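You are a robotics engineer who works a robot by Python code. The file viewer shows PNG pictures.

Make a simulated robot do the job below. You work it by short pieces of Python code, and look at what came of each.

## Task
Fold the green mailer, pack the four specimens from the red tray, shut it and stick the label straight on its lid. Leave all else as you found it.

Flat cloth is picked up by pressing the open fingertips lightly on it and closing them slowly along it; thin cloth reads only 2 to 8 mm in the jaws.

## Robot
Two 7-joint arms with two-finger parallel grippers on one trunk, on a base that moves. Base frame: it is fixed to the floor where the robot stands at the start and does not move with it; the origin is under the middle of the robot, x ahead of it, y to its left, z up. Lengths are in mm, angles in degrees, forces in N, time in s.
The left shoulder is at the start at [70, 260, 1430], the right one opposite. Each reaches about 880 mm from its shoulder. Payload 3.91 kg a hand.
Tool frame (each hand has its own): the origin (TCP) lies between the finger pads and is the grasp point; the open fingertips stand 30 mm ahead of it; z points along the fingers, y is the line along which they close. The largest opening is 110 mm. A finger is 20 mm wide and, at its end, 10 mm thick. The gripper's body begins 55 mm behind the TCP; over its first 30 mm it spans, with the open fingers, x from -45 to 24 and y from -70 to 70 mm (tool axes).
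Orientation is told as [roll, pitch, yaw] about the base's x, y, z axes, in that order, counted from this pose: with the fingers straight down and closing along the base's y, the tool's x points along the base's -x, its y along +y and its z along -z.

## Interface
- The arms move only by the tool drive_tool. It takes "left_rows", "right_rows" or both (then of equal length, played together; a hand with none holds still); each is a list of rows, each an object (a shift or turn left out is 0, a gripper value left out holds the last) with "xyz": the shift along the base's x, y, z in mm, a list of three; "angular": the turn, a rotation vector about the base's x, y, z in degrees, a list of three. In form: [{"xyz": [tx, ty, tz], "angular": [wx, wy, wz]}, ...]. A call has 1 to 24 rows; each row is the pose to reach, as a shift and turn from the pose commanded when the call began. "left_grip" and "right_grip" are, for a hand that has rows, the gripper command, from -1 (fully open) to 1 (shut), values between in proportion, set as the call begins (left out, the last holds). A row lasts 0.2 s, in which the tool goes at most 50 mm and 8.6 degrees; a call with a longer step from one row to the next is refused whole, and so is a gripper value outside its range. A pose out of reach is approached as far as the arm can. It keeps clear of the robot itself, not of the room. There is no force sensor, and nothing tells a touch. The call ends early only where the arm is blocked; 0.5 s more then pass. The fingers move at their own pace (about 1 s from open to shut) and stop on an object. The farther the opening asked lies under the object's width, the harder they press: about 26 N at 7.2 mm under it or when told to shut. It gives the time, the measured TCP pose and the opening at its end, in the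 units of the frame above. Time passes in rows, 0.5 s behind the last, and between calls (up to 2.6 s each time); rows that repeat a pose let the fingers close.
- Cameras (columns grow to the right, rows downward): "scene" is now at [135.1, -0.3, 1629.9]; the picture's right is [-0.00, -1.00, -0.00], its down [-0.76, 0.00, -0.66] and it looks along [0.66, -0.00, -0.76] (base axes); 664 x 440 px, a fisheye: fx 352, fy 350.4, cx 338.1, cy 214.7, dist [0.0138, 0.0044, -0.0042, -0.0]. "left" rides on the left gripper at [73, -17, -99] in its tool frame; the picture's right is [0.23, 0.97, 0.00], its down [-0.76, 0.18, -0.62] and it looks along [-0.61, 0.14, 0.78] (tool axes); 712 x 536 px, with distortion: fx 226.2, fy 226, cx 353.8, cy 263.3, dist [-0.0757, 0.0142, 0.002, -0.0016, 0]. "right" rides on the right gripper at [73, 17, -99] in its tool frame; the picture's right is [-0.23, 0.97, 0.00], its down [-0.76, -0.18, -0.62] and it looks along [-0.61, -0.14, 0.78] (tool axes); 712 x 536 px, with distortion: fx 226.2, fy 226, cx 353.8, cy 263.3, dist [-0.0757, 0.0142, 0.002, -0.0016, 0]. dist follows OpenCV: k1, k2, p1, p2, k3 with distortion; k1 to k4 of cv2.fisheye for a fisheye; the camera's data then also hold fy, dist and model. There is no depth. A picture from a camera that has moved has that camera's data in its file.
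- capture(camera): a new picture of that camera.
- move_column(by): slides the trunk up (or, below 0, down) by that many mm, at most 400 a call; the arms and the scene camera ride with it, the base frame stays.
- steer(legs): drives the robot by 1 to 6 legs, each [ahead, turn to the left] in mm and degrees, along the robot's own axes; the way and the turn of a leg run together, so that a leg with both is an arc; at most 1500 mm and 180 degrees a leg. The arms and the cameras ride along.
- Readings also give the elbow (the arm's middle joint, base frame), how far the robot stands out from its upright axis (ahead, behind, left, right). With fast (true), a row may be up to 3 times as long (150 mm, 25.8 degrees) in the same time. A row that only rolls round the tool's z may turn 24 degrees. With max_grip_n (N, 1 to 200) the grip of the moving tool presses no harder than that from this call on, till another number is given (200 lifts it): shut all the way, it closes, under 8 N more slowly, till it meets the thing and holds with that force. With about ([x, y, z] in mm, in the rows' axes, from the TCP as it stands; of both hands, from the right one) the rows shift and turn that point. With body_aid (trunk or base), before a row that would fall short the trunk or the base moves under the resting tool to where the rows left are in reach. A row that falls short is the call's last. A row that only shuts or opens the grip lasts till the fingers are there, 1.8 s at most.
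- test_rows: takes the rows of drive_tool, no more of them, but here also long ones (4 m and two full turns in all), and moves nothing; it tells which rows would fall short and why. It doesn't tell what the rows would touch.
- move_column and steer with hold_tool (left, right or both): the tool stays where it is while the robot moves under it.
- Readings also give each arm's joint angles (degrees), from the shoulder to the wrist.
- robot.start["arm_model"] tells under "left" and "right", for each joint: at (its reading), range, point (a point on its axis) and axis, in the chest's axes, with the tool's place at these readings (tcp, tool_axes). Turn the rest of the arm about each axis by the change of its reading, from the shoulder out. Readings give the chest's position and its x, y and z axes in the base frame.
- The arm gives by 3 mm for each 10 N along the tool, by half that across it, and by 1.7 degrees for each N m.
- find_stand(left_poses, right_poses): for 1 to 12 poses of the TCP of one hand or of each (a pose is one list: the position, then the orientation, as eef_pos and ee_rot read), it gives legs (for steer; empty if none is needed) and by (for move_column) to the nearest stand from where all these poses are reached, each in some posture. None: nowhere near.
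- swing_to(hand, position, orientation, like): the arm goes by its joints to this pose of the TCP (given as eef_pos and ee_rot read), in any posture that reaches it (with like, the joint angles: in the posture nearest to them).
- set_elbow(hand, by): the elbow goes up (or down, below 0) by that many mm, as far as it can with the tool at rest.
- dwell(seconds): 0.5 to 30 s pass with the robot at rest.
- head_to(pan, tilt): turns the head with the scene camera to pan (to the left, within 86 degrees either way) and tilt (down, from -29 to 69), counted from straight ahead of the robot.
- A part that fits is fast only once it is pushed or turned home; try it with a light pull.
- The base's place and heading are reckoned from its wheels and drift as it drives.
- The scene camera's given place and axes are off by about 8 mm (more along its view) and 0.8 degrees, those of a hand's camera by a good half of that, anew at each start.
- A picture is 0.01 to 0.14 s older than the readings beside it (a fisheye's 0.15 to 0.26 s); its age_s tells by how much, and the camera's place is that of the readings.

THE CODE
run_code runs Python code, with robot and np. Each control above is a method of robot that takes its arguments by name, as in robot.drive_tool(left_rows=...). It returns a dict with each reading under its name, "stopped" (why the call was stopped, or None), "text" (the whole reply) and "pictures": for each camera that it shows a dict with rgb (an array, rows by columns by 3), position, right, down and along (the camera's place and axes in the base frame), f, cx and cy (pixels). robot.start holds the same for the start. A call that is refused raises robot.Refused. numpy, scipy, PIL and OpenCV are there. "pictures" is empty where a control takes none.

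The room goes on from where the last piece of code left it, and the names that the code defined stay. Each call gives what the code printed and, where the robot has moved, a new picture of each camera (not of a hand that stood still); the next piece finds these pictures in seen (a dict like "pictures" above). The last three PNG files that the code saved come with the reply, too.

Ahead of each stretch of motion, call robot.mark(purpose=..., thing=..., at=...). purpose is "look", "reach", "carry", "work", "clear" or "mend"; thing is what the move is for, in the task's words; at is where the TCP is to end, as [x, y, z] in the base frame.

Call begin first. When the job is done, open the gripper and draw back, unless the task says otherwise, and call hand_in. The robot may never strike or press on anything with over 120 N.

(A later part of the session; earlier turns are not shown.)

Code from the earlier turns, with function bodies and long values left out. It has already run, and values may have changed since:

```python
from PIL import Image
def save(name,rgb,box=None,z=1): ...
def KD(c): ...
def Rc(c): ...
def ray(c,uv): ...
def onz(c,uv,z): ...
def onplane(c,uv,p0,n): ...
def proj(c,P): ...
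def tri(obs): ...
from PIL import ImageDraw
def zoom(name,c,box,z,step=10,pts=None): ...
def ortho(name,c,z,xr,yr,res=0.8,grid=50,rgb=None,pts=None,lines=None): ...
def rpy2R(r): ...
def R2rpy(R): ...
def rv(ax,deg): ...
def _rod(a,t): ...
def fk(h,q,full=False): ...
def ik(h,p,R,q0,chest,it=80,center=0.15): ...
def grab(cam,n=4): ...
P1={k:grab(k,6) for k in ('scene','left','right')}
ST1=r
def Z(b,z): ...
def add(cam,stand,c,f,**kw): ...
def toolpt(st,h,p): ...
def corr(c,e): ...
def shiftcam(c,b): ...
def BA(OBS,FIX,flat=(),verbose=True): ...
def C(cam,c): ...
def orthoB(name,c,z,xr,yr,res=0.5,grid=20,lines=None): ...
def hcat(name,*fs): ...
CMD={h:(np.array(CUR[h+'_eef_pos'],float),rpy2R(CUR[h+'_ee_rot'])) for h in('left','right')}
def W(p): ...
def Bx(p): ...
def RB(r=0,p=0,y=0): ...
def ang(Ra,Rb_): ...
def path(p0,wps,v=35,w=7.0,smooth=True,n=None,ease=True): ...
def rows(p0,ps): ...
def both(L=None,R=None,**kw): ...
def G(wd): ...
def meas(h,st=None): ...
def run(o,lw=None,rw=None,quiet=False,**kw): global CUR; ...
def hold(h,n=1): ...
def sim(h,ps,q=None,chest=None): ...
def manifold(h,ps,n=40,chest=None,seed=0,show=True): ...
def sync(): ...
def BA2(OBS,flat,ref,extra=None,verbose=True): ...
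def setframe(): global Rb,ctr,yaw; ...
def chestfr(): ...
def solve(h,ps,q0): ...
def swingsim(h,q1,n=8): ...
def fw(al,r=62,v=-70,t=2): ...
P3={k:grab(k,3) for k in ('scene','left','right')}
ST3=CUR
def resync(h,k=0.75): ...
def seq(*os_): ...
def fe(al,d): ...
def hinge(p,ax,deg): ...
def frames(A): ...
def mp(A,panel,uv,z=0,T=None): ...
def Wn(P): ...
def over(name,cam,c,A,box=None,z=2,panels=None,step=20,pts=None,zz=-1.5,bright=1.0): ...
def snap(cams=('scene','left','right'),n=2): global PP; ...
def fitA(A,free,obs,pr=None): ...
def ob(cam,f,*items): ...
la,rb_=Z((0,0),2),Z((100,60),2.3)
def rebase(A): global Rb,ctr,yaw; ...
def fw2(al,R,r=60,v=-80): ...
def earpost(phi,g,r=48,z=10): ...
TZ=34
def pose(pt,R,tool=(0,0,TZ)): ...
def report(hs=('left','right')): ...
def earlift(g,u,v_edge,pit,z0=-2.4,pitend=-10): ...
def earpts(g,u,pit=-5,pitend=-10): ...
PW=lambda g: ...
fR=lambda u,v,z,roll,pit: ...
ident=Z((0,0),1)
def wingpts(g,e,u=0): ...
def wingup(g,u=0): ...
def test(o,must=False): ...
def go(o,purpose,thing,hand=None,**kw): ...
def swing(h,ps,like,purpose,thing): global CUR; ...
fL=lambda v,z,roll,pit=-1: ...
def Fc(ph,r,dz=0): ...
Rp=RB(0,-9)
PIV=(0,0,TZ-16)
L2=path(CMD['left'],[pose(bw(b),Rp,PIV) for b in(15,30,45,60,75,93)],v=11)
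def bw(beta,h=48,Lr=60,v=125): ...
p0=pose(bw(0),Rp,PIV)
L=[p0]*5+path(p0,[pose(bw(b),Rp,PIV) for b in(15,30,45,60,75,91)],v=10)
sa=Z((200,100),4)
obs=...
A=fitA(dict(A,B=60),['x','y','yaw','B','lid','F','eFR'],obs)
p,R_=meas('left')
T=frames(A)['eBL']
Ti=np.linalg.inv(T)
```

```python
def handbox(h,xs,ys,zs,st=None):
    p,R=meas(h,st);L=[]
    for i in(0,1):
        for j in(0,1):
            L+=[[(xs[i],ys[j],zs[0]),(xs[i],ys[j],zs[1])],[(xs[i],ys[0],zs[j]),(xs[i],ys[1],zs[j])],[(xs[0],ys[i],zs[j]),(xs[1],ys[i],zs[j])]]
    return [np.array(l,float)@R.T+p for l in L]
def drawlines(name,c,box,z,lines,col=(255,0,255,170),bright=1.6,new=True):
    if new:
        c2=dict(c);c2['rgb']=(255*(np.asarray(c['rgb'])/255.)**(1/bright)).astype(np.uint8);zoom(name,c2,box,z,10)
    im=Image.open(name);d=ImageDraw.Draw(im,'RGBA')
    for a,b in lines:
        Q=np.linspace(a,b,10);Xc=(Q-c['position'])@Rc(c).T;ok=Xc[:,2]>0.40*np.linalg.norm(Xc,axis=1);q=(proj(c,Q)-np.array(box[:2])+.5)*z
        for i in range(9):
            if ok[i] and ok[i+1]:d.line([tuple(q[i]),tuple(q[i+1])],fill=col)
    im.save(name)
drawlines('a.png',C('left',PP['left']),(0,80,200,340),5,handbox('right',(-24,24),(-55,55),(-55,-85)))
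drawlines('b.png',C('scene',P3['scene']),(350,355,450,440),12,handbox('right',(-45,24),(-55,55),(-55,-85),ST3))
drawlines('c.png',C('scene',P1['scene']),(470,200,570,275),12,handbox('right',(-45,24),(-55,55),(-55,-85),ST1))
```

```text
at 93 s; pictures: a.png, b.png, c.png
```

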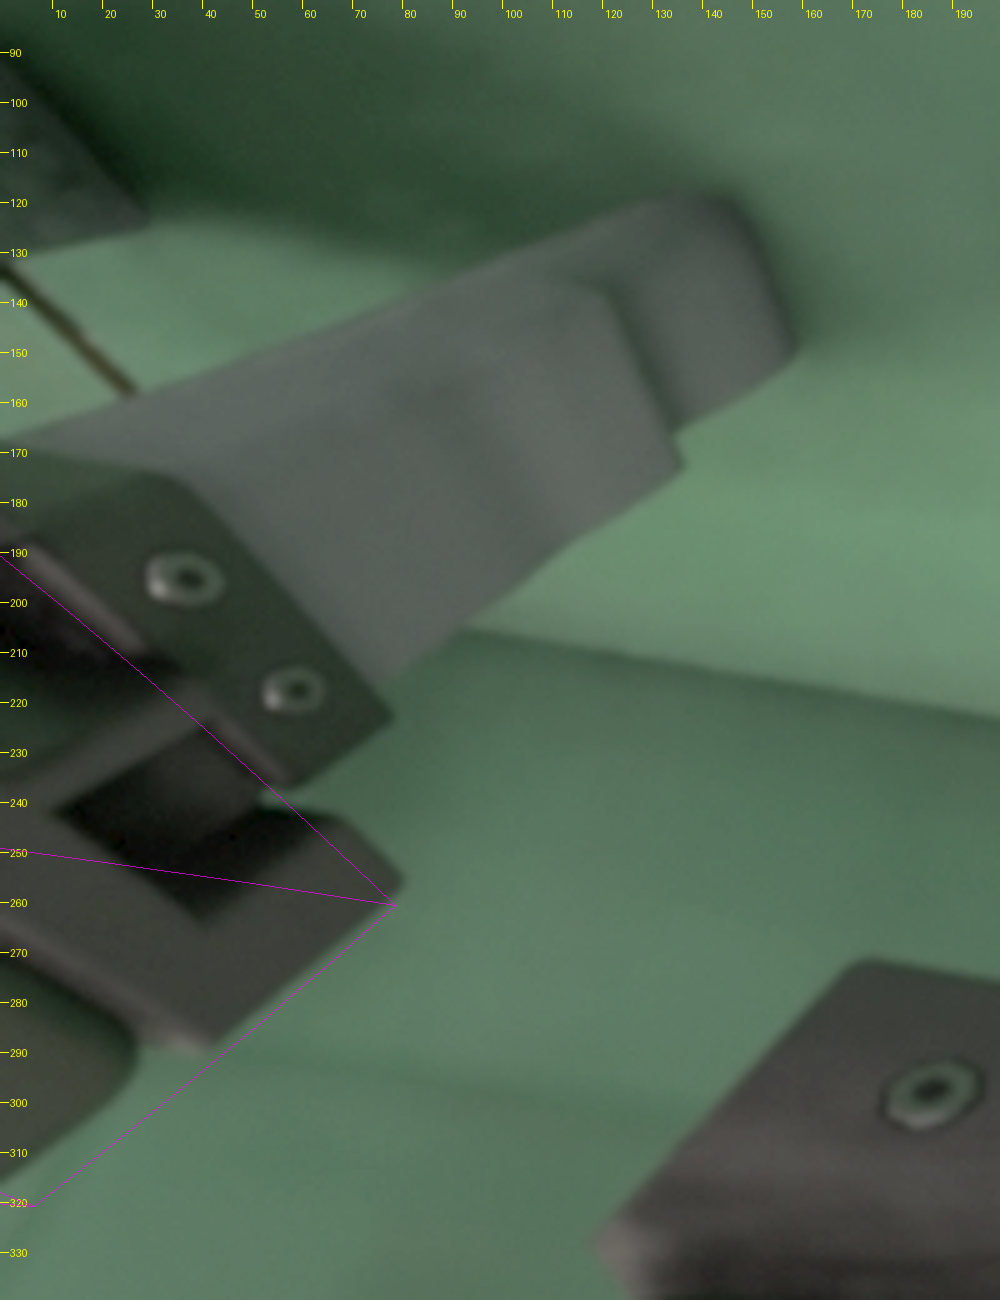

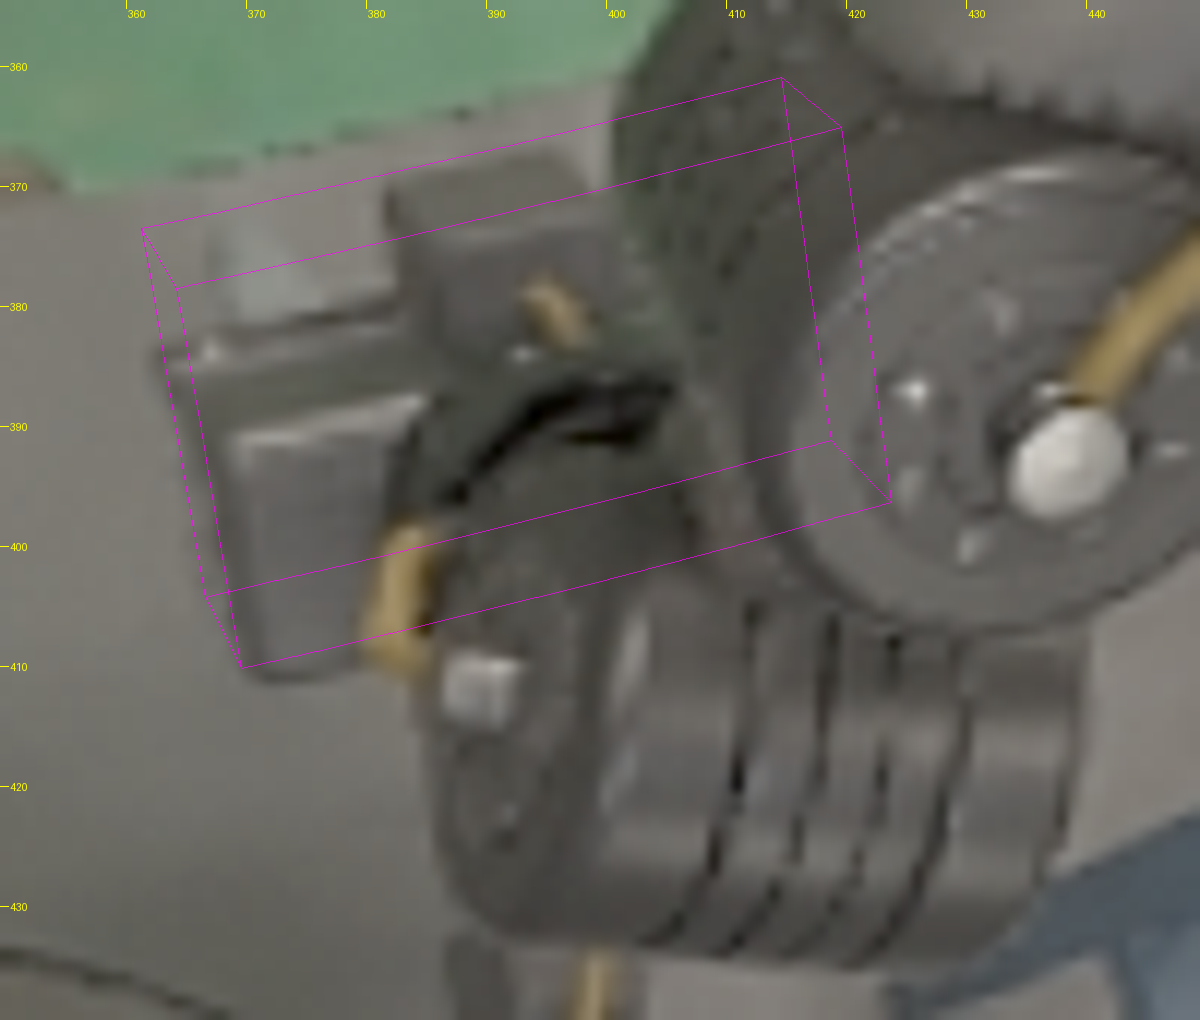

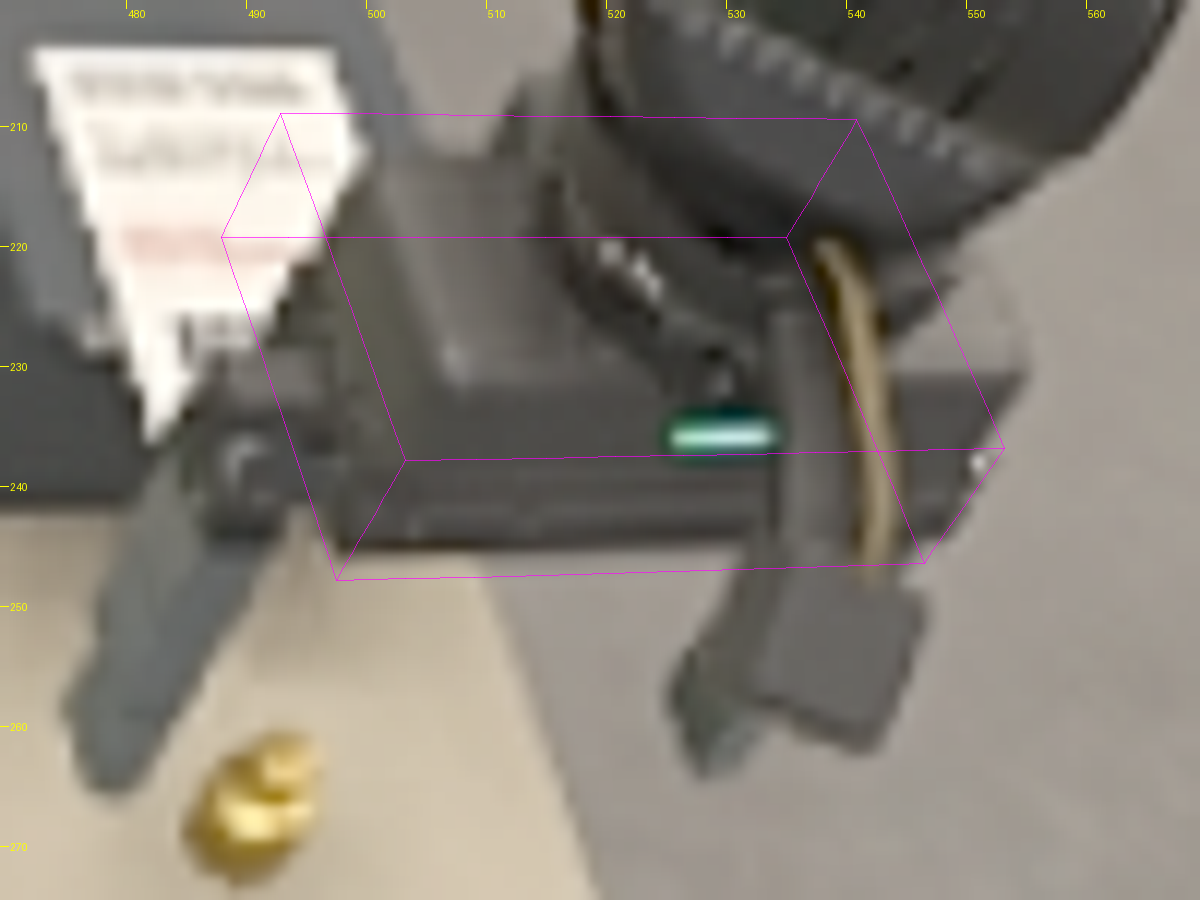

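```python
L=[CMD['left']]*3+path(CMD['left'],[pose((20,125,15),Rp),pose((20,125,-1),Rp)],v=6)
go({'left':L},'work','back wall of the green mailer',lw=0,max_grip_n=200);report(['right'])
A.update(B=80)
snap();over('a.png','scene',PP['scene'],A,(200,100,480,400),z=4,bright=1.2);over('b.png','right',PP['right'],A,(0,0,712,400),z=2,bright=1.3)
```

```text
10 rows: every row is in reach
left tip(box) [ 17.1 122.1   5.5] rpy [  0.1 -10.4   0.1] err [-3.7 -3.   6.3] 1.4 w 2.5 q [13, 1, -28, 87, 8, -91, 34]
right tip(box) [  6.2 -57.3  -0.2] rpy [ 0.  -0.6 -0.3] err [1.4 1.6 8.3] 0.8 w 69.8 q [25, -10, -21, 64, -6, -91, 15]
at 95 s; pictures: scene, left, a.png, b.png
```

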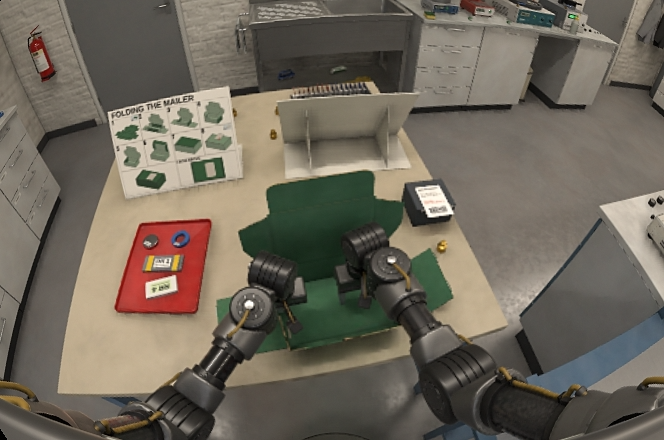

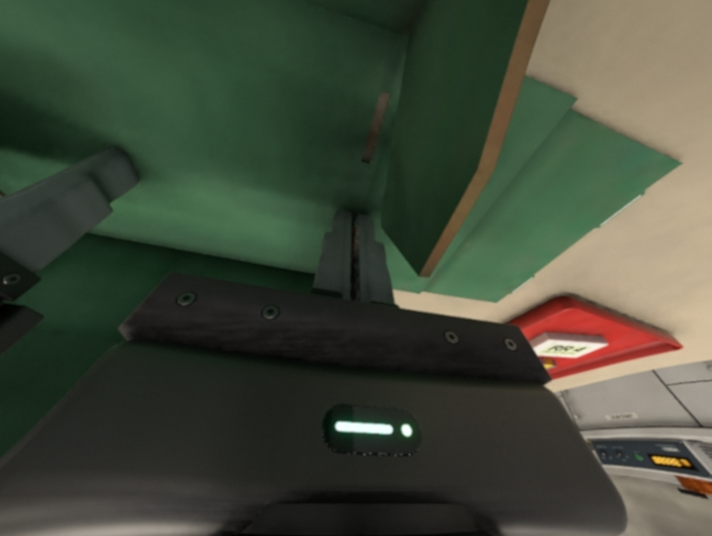

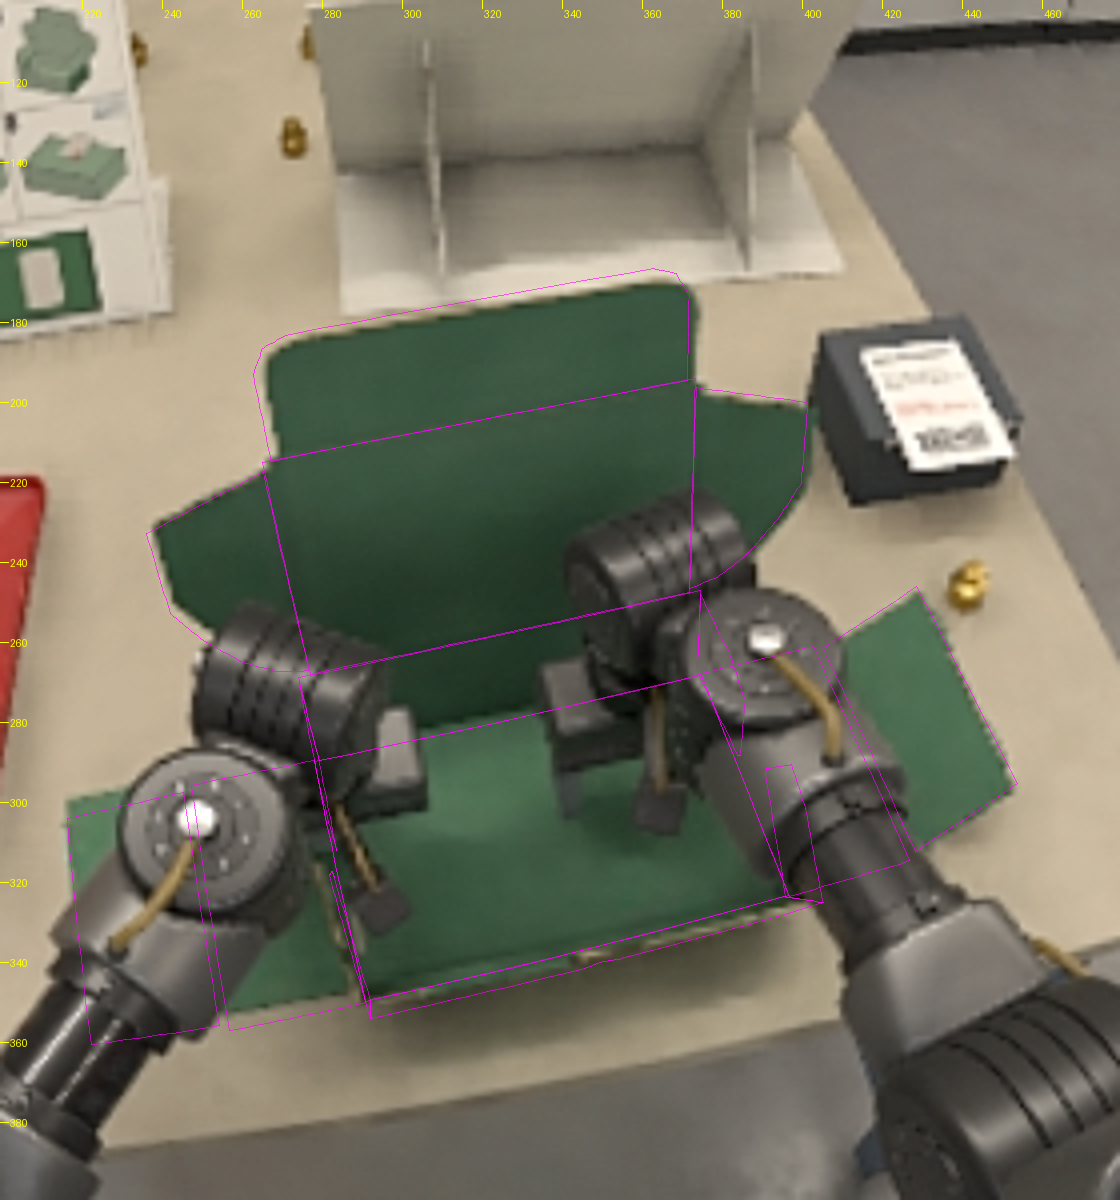

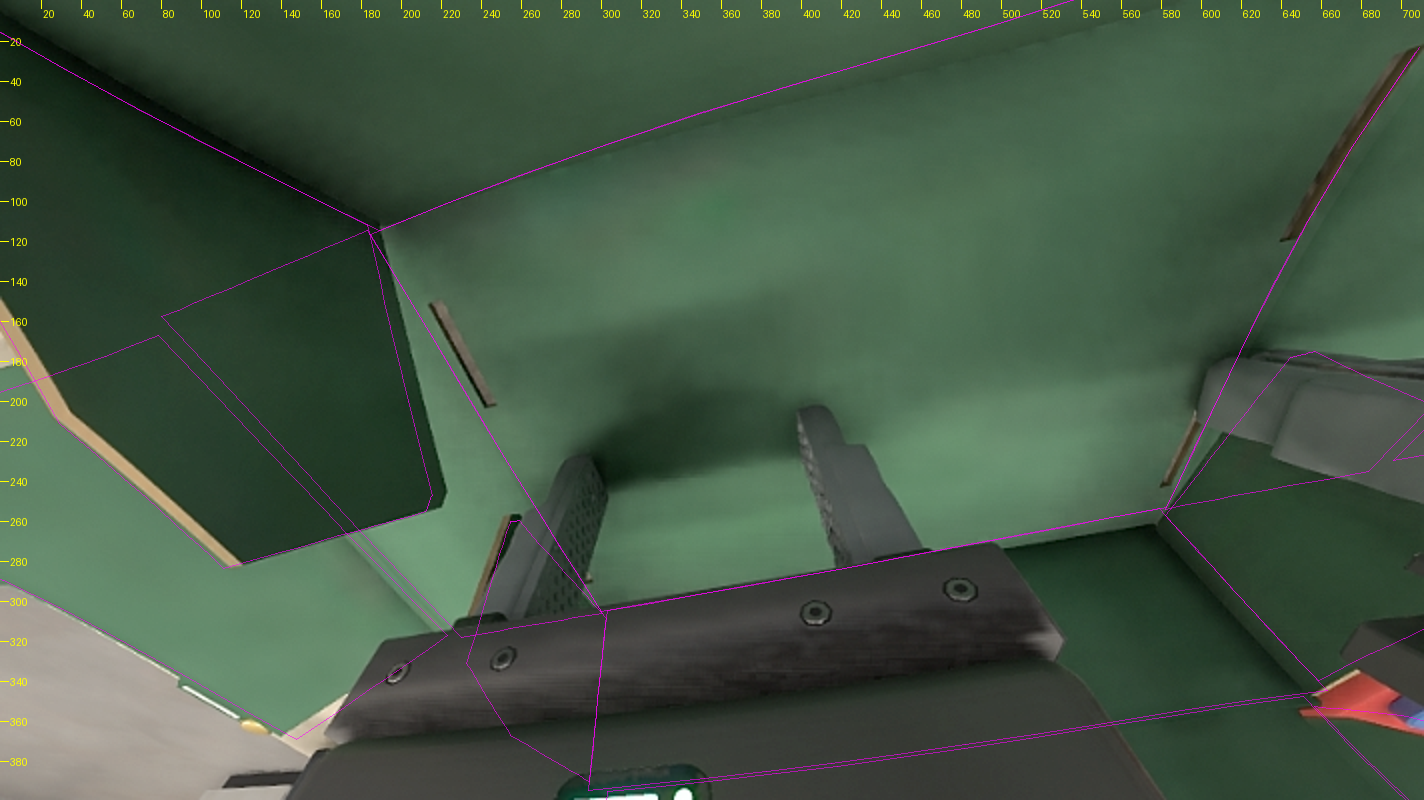

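```python
obs=ob('scene',sa,('dR',(287,-183),0,(809,404)),('dL',(287,183),0,(155,527)),('iL',(75.3,285.7),0,(68,801)),('iR',(75.3,-285.7),0,(917,590)),('iR',(-75.3,-285.7),0,(1014,787)))
obs+=ob('right',la,('B',(158,123),0,(1313,695)),('base',(-26,119.6),0,(1287,240)),('base',(60,119.6),0,(1166,487)),('base',(-26,-119.6),0,(490,406)),('base',(-60,-119.6),0,(436,303)),('eFR',(-140,-200),0,(240,565)),('eFR',(-152,-175),0,(70,412)),('eBR',(89,-200),0,(518,517)))
obs+=ob('left',ident,('base',(-26,119.6),0,(366,161)),('base',(-60,119.6),0,(384,94)),('iL',(-75.3,285.7),0,(682,162)),('iL',(75.3,285.7),0,(497,301)),('oL',(-82,204.7),0,(577,97)),('eFL',(-140,200),-1.5,(424,276)))
A=fitA(dict(A,B=82),['x','y','yaw','z','B','F','eFR','eBR','eFL','iR','oL'],obs);rebase(A)
report()
over('b.png','right',PP['right'],A,(0,0,712,400),z=2,bright=1.3);over('a.png','left',PP['left'],A,(0,0,712,400),z=2,bright=1.3)
```

```text
{'x': 0.4, 'y': 0.7, 'yaw': -0.7, 'z': 1.3, 'B': 80.8, 'F': 62.3, 'eFR': 87.9, 'eBR': 91.1, 'eFL': 83.7, 'iR': 33.9, 'oL': 0.1} res [[2.3, 0.9], [-0.9, -0.7], [0.0, -0.4], [0.3, -0.4], [-0.3, 0.5], [0.8, 4.0], [0.6, 0.4], [-0.8, 0.4], [0.9, 1.0], [-0.9, -0.2], [-0.7, -0.1], [0.8, 0.0], [0.1, 0.7], [-1.8, -0.2], [0.6, -4.2], [-0.3, -0.3], [-1.9, 0.7], [0.8, 1.1], [0.1, -2.4]]
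frame [ 922.2 -149.   858.7] 3.55
left tip(box) [ 15.2 121.6   5.5] rpy [  0.1 -10.4   0.8] err [-3.7 -3.   6.3] 1.4 w 2.5 q [13, 1, -28, 87, 8, -91, 34]
right tip(box) [  6.5 -57.9  -0.2] rpy [ 0.  -0.6  0.4] err [1.4 1.6 8.3] 0.8 w 69.8 q [25, -10, -21, 64, -6, -91, 15]
at 95 s; pictures: b.png, a.png
```

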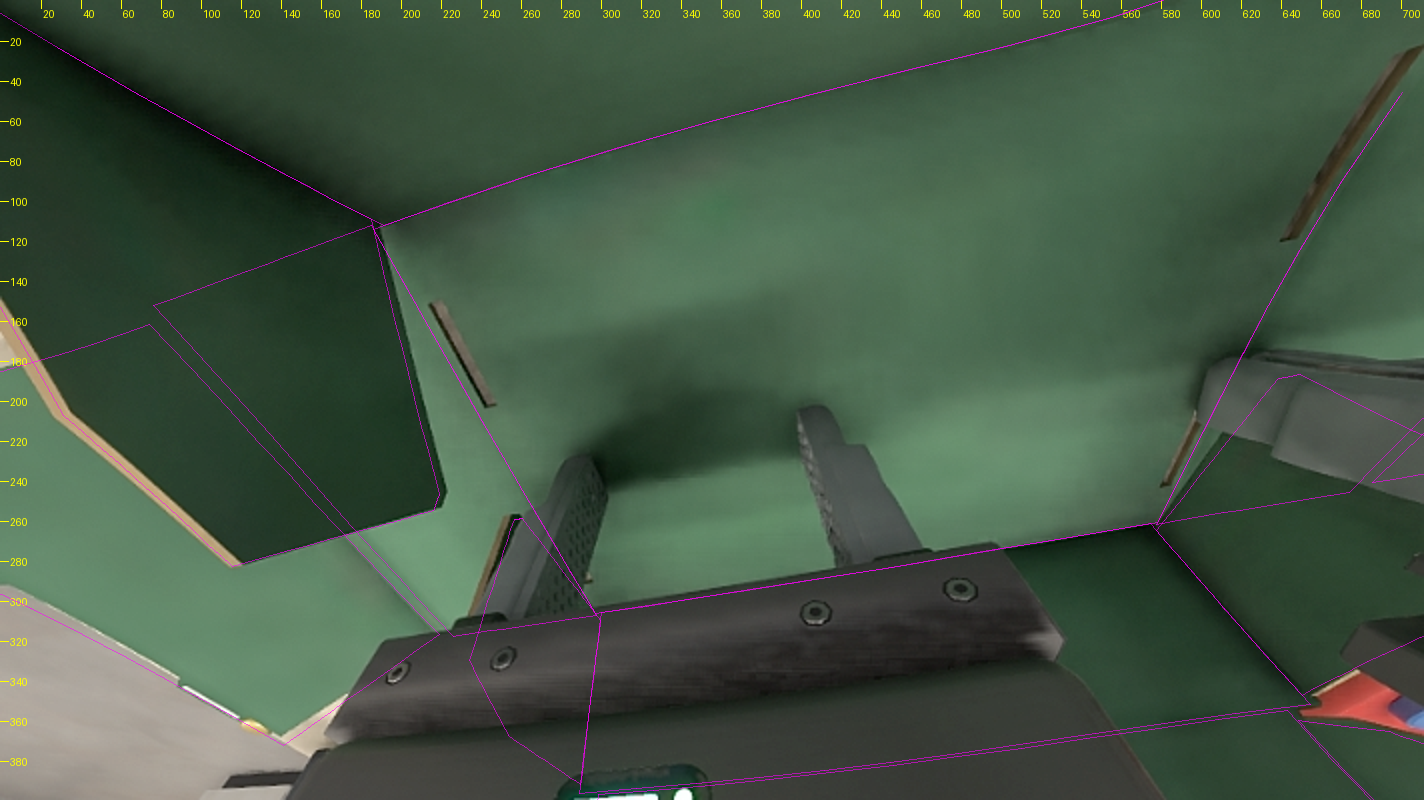

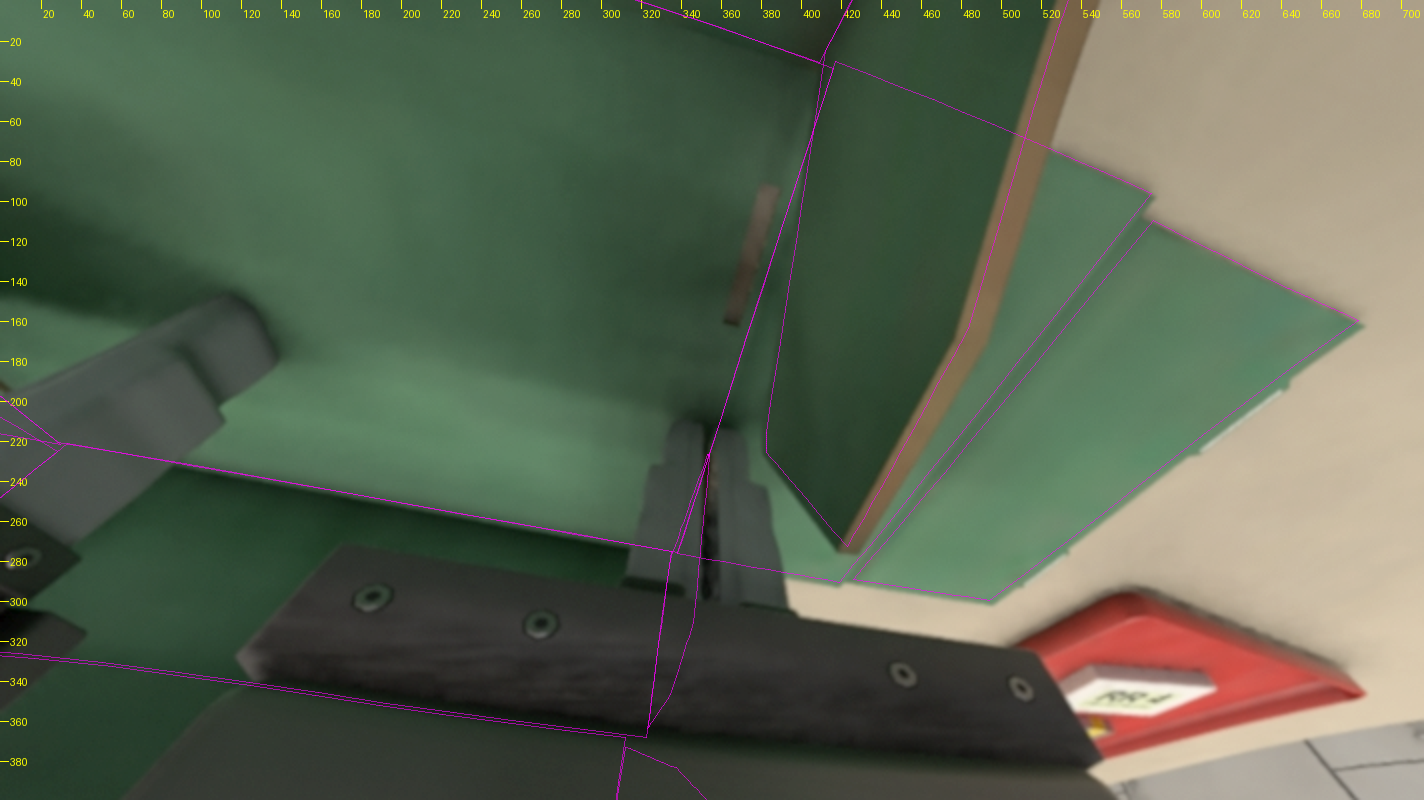

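```python
A['z']=0
LE=(-10,0,TZ);BK=lambda g,w=80:(0,-g*(w/2+9),TZ-1)
Lh=path(CMD['left'],[pose((17,123,-7),RB(0,-10))],v=3,ease=False)
R=path(CMD['right'],[pose((0,-62,50),RB(0,-8))+(25,),pose((-50,-66,92),RB(0,-22)),pose((-120,-70,88),RB(0,-28),LE),pose((-128,-72,55),RB(0,-28),LE)+(22,),pose((-86,-72,56),RB(0,-28),LE)+(16,)],v=32)
R+=path(R[-1],[pose((-118,-90,52),RB(0,-28),LE)+(20,),pose((-118,-250,45),RB(0,-22),LE),pose((-80,-300,32),RB(0,-16),BK(-1)),pose((2,-282,20),RB(0,-10),BK(-1))+(25,)],v=42)
o=seq({'left':Lh,'right':R});test(o);q=sim('right',R)
def rollpts(g,u=2):
    f=lambda v,z,pit:pose((u,g*v,z),RB(0,pit),BK(g))
    return [f(270,20,-10),f(247,47,-12),f(222,68,-15),f(200,82,-17),f(159,100,-20),f(121,104,-21),f(92,97,-21)]
R2=path(R[-1],rollpts(-1),v=16);test(seq(o,{'right':R2}));sim('right',R2,q);
```

```text
27 rows: right hand would fall short: row 17 (row 17: the arm would meet the robot's body; short by 21.0 mm and 1.0 degrees; another posture of the arm reaches the last pose; with body_aid the robot looks for a place from which the rows are in reach)
right end q [ 25.   4.  14.  70. -31. -86.   4.] min margin 7 max err 0.0
42 rows: right hand would fall short: row 11, 12, 13, 14, 15, 16, 17, 18, 19, 20, 21 (row 11: the arm would meet the robot's body; short by 15.0 mm and 0.0 degrees; another posture of the arm reaches the last pose; with body_aid the robot looks for a place from which the rows are in reach)
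right end q [ 14.  -5.  -9.  99. -22. -92.  17.] min margin 16 max err 0.0
at 95 s; pictures: scene
```

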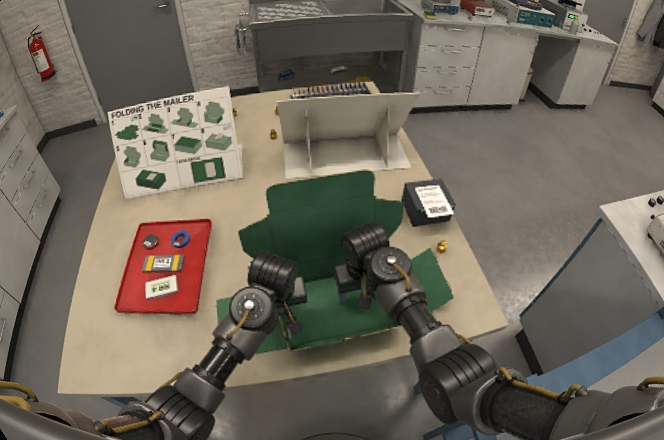

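```python
def natroll(h,pt,pit,off=1.5):
    "roll that keeps the tool axis in the vertical plane through the shoulder (plus a little outward)"
    ch,Ra=chestfr();g=1 if h=='left' else -1;sh=Bx(ch+Ra@[70,g*260,0])
    az=np.arctan2(pt[1]-sh[1],pt[0]-sh[0])
    return float(np.degrees(np.arctan(np.tan(az)*np.sin(np.radians(-pit))))+g*off)
def npose(h,pt,pit,tool=(0,0,TZ),off=1.5,yw=0): return pose(pt,RB(natroll(h,pt,pit,off),pit,yw),tool)
for pt,pit in[((0,-62,50),-8),((-120,-70,88),-28),((-118,-250,45),-22),((2,-320,20),-10),((2,-160,100),-20)]:print(pt,natroll('right',pt,pit))
def plan1(off):
    n=lambda pt,pit,tool=(0,0,TZ):npose('right',pt,pit,tool,off)
    R=path(CMD['right'],[pose((0,-62,50),RB(0,-8))+(25,),pose((-50,-66,92),RB(0,-22)),pose((-120,-70,88),RB(0,-28),LE),pose((-128,-72,55),RB(0,-28),LE)+(22,),pose((-86,-72,56),RB(0,-28),LE)+(16,)],v=32)
    R+=path(R[-1],[pose((-118,-90,52),RB(0,-26),LE)+(20,),n((-118,-250,45),-16,LE),pose((-80,-300,32),RB(-3-off,-12),BK(-1)),pose((2,-284,20),RB(-2-off,-8),BK(-1))+(25,)],v=42)
    return R
def rollpts(g,u=2,off=1.5):
    f=lambda v,z,roll,pit:pose((u,g*v,z),RB(g*roll,pit),BK(g))
    return [f(270,20,2+off,-8),f(247,47,2+off,-11),f(222,68,2+off,-15),f(200,82,1+off,-17),f(159,100,off,-20),f(121,104,0,-21),f(92,97,0,-21)]
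for off in(1,3):
    R=plan1(off);o=seq({'left':Lh,'right':R});test(o)
    R2=path(R[-1],rollpts(-1,2,off),v=16);test(seq(o,{'right':R2}))
```

```text
(0, -62, 50) -0.04132183280959878
(-120, -70, 88) 4.401890437600309
(-118, -250, 45) -7.031250923559856
(2, -320, 20) -4.848581854554558
(2, -160, 100) -1.793473556555131
26 rows: every row is in reach
41 rows: every row is in reach
26 rows: every row is in reach
41 rows: every row is in reach
at 95 s; pictures: scene
```

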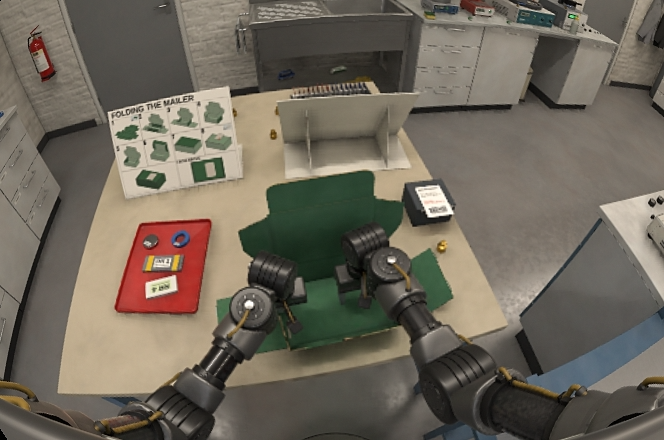

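```python
off=2
R=path(CMD['right'],[pose((2,-59,50),RB(0,-8))+(25,),pose((-50,-60,95),RB(0,-22)),pose((-120,-62,90),RB(0,-28),LE),pose((-128,-66,55),RB(0,-28),LE)+(22,),pose((-85,-66,56),RB(0,-28),LE)+(16,)],v=32)
o=seq({'left':Lh,'right':R});go(o,'work','front wall of the green mailer',hand='right',rw=80)
R=path(CMD['right'],[pose((-116,-80,54),RB(0,-26),LE)+(20,),npose('right',(-120,-250,45),-16,LE,off),pose((-80,-300,32),RB(-3-off,-12),BK(-1)),pose((2,-284,20),RB(-2-off,-8),BK(-1))+(25,)],v=42)
go({'right':R},'reach','right side wall of the green mailer');report(['left'])
A.update(F=72)
snap();over('b.png','right',PP['right'],A,(200,0,712,340),z=2.7,bright=1.3);over('a.png','left',PP['left'],A,(0,0,712,400),z=2,bright=1.3);over('c.png','scene',PP['scene'],A,(200,140,480,400),z=4,bright=1.2)
```

```text
13 rows: every row is in reach
right tip(box) [-94.8 -66.5  51.4] rpy [  0.2 -28.   -0.5] err [-0.9 -0.5  0.1] 0.4 w 80.0 q [9, 17, -47, 111, -12, -81, 50]
left tip(box) [ 19.8 122.5   1.9] rpy [ -0.  -10.5   0.3] err [ 2.5 -0.5  8.8] 0.6 w 2.5 q [13, 1, -28, 86, 8, -90, 34]
14 rows: every row is in reach
right tip(box) [   1.8 -333.8   23.7] rpy [-4.1 -8.  -0.3] err [ 0.1 -0.8  1.3] 0.3 w 80.0 q [24, 5, 6, 72, -20, -88, -1]
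left tip(box) [ 19.9 122.4   1.9] rpy [ -0.  -10.5   0.3] err [ 2.6 -0.6  8.8] 0.6 w 2.5 q [13, 1, -28, 86, 8, -90, 34]
at 102 s; pictures: scene, right, left, b.png, a.png, c.png
```

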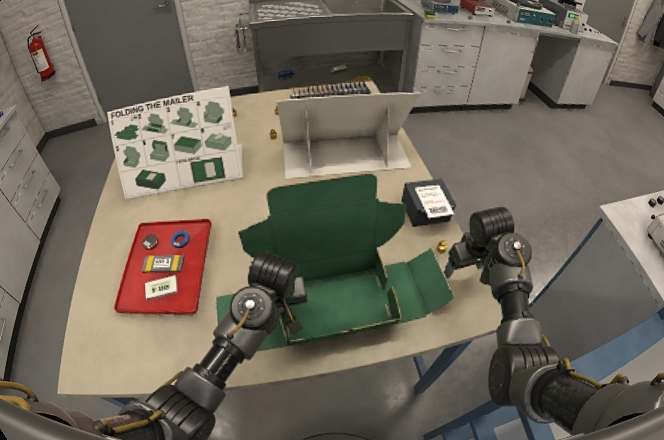

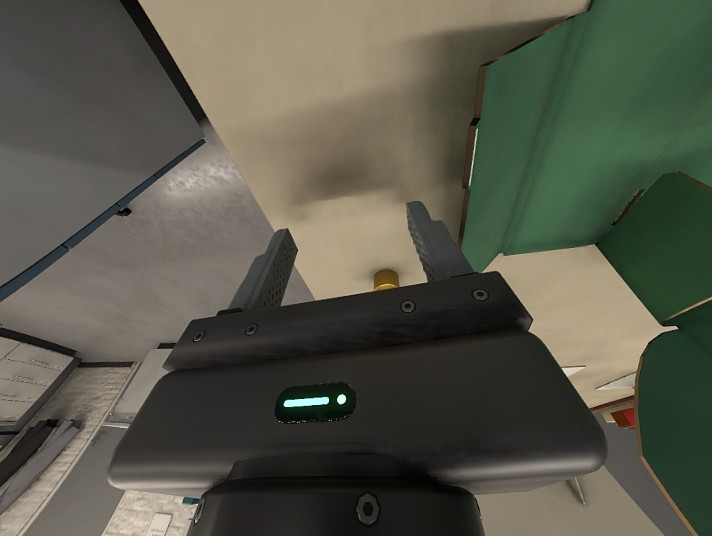

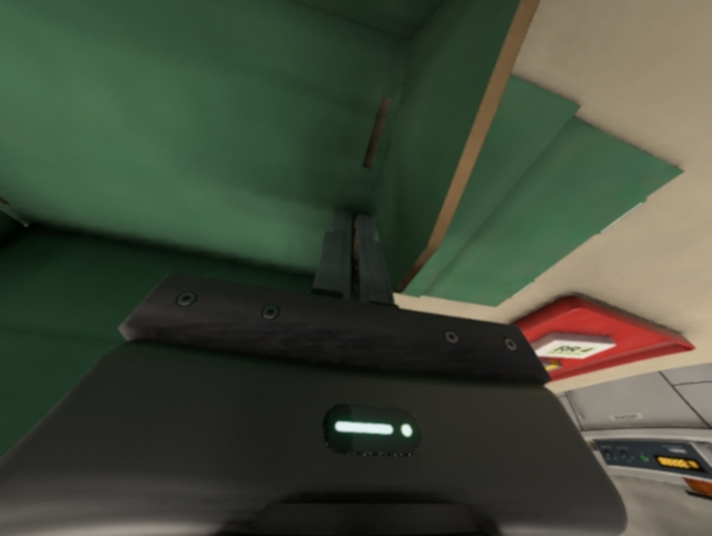

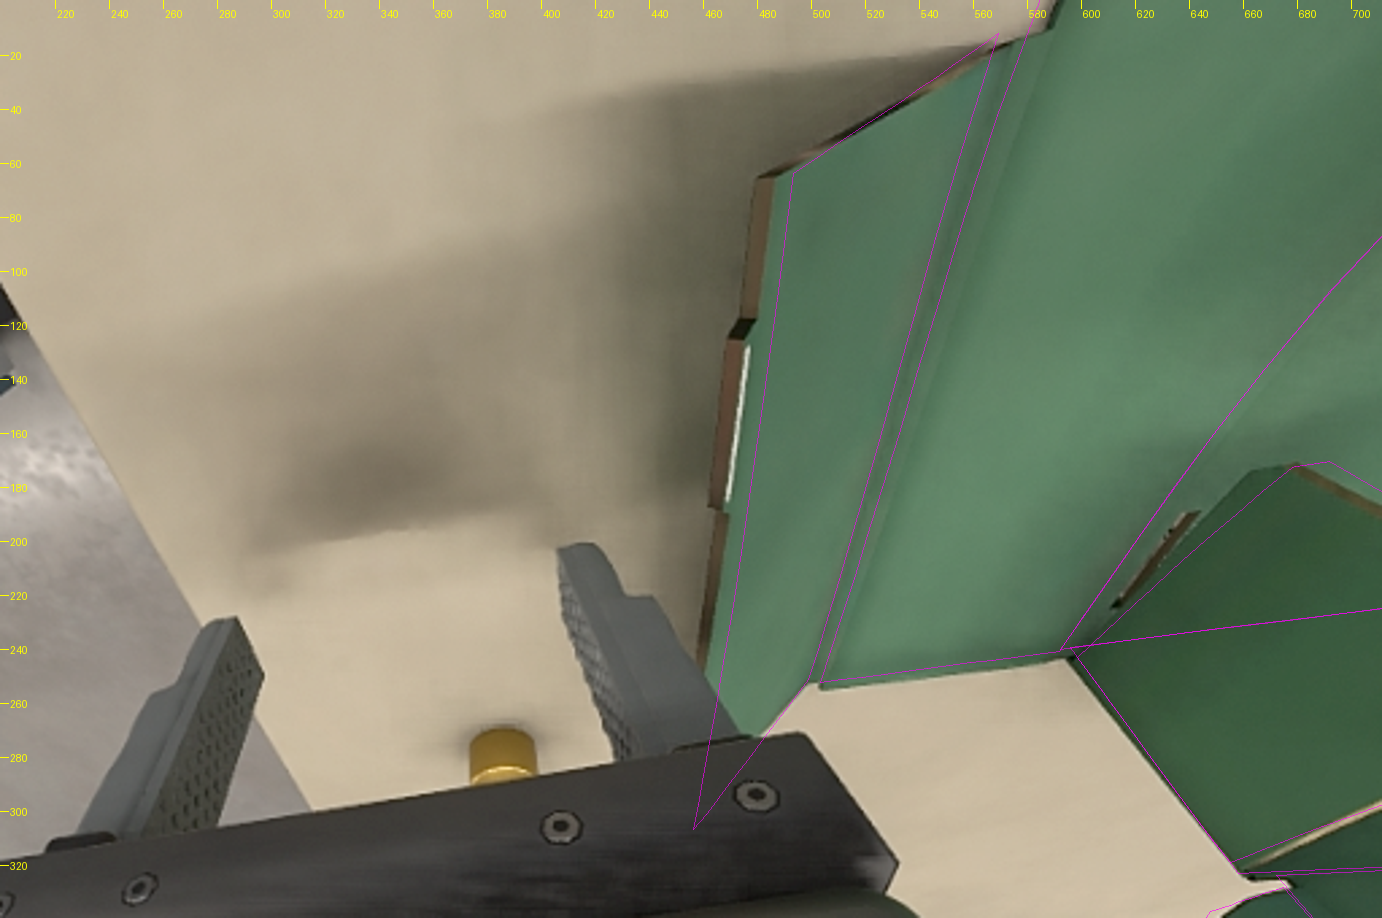

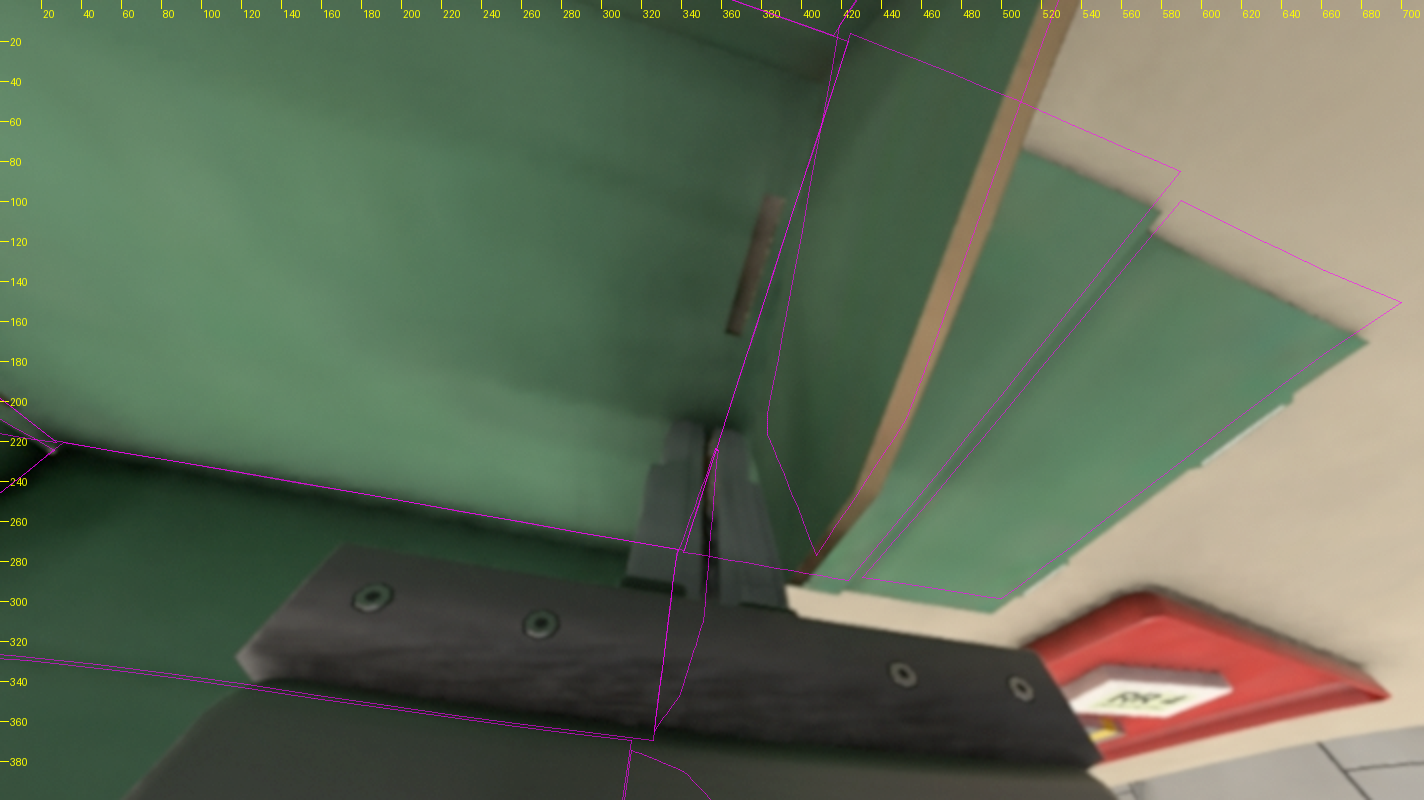

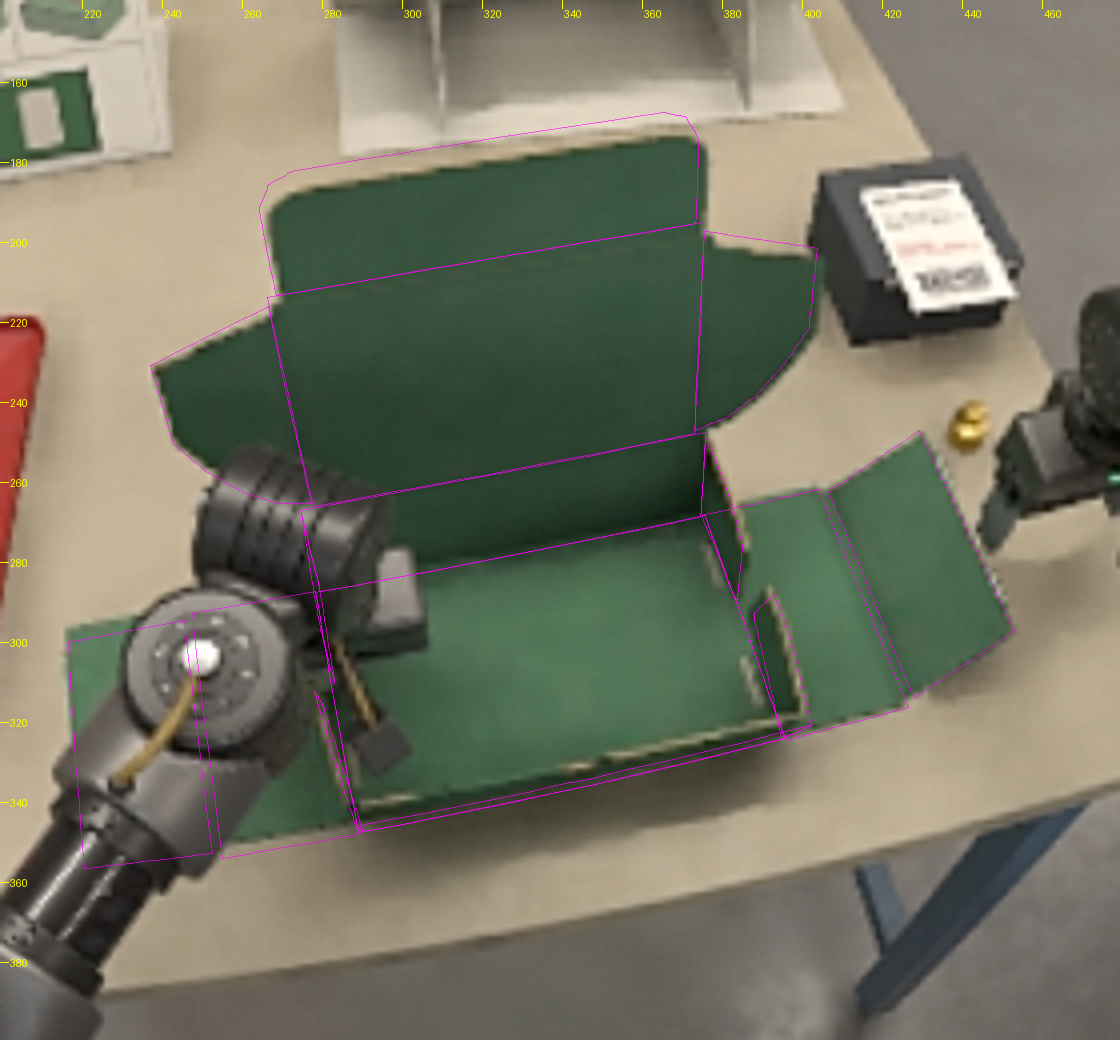

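```python
r27=Z((200,0),2.7);sc=Z((200,140),4)
obs=ob('right',r27,('iR',(-75.3,-285.7),0,(775,177)),('oR',(82,-204.7),0,(821,689)),('base',(60,-119.6),0,(1115,607)),('base',(26,-119.6),0,(1192,512)),('eBR',(89,-200),-1.5,(1297,464)))
obs+=ob('left',la,('base',(-26,119.6),0,(733,334)),('base',(-60,119.6),0,(775,197)),('iL',(-75.3,285.7),0,(1368,342)),('iL',(75.3,285.7),0,(993,612)),('oL',(-82,204.7),0,(1161,211)))
obs+=ob('scene',sc,('dR',(287,-183),0,(816,257)),('dL',(287,183),0,(153,372)),('F',(-157,-123),-1.5,(806,713)),('F',(-150,0),-1.5,(578,768)),('eFR',(-140,-200),-1.5,(772,592)))
A=fitA(A,['x','y','yaw','z','B','F','eFR','eBR','iR'],obs);rebase(A);A['z']=0
pts=rollpts(-1,2,off)
R=path(CMD['right'],pts[:5],v=15)
go({'right':R},'work','right side wall of the green mailer');report(['left'])
A.update(oR=50,sR=33,iR=33)
snap();over('b.png','right',PP['right'],A,(200,0,712,340),z=2.7,bright=1.3);over('c.png','scene',PP['scene'],A,(200,140,480,400),z=4,bright=1.2)
```

```text
{'x': 4.2, 'y': 0.3, 'yaw': -0.8, 'z': 1.1, 'B': 83.8, 'F': 74.5, 'eFR': 87.1, 'eBR': 89.5, 'iR': 29.8} res [[0.0, 0.2], [-0.5, 0.6], [0.5, 0.7], [0.1, -0.3], [0.0, 0.1], [0.2, -0.1], [0.7, -1.8], [-0.9, -0.9], [-1.2, -0.3], [0.8, 1.4], [2.7, 0.3], [-0.1, -0.6], [0.3, 0.5], [0.9, -0.3], [-0.1, -1.2]]
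frame [ 926.4 -148.4  858.7] 2.75
12 rows: every row is in reach
right tip(box) [   4.5 -208.8  101.5] rpy [ -2.2 -20.   -0.1] err [ 2.7 -0.6  0.8] 0.2 w 79.7 q [15, -3, -2, 99, -17, -94, 7]
left tip(box) [ 14.  122.4   1.9] rpy [ -0.  -10.5   1.1] err [ 2.6 -0.5  8.8] 0.6 w 2.4 q [13, 1, -28, 86, 8, -90, 34]
at 105 s; pictures: scene, right, b.png, c.png
```

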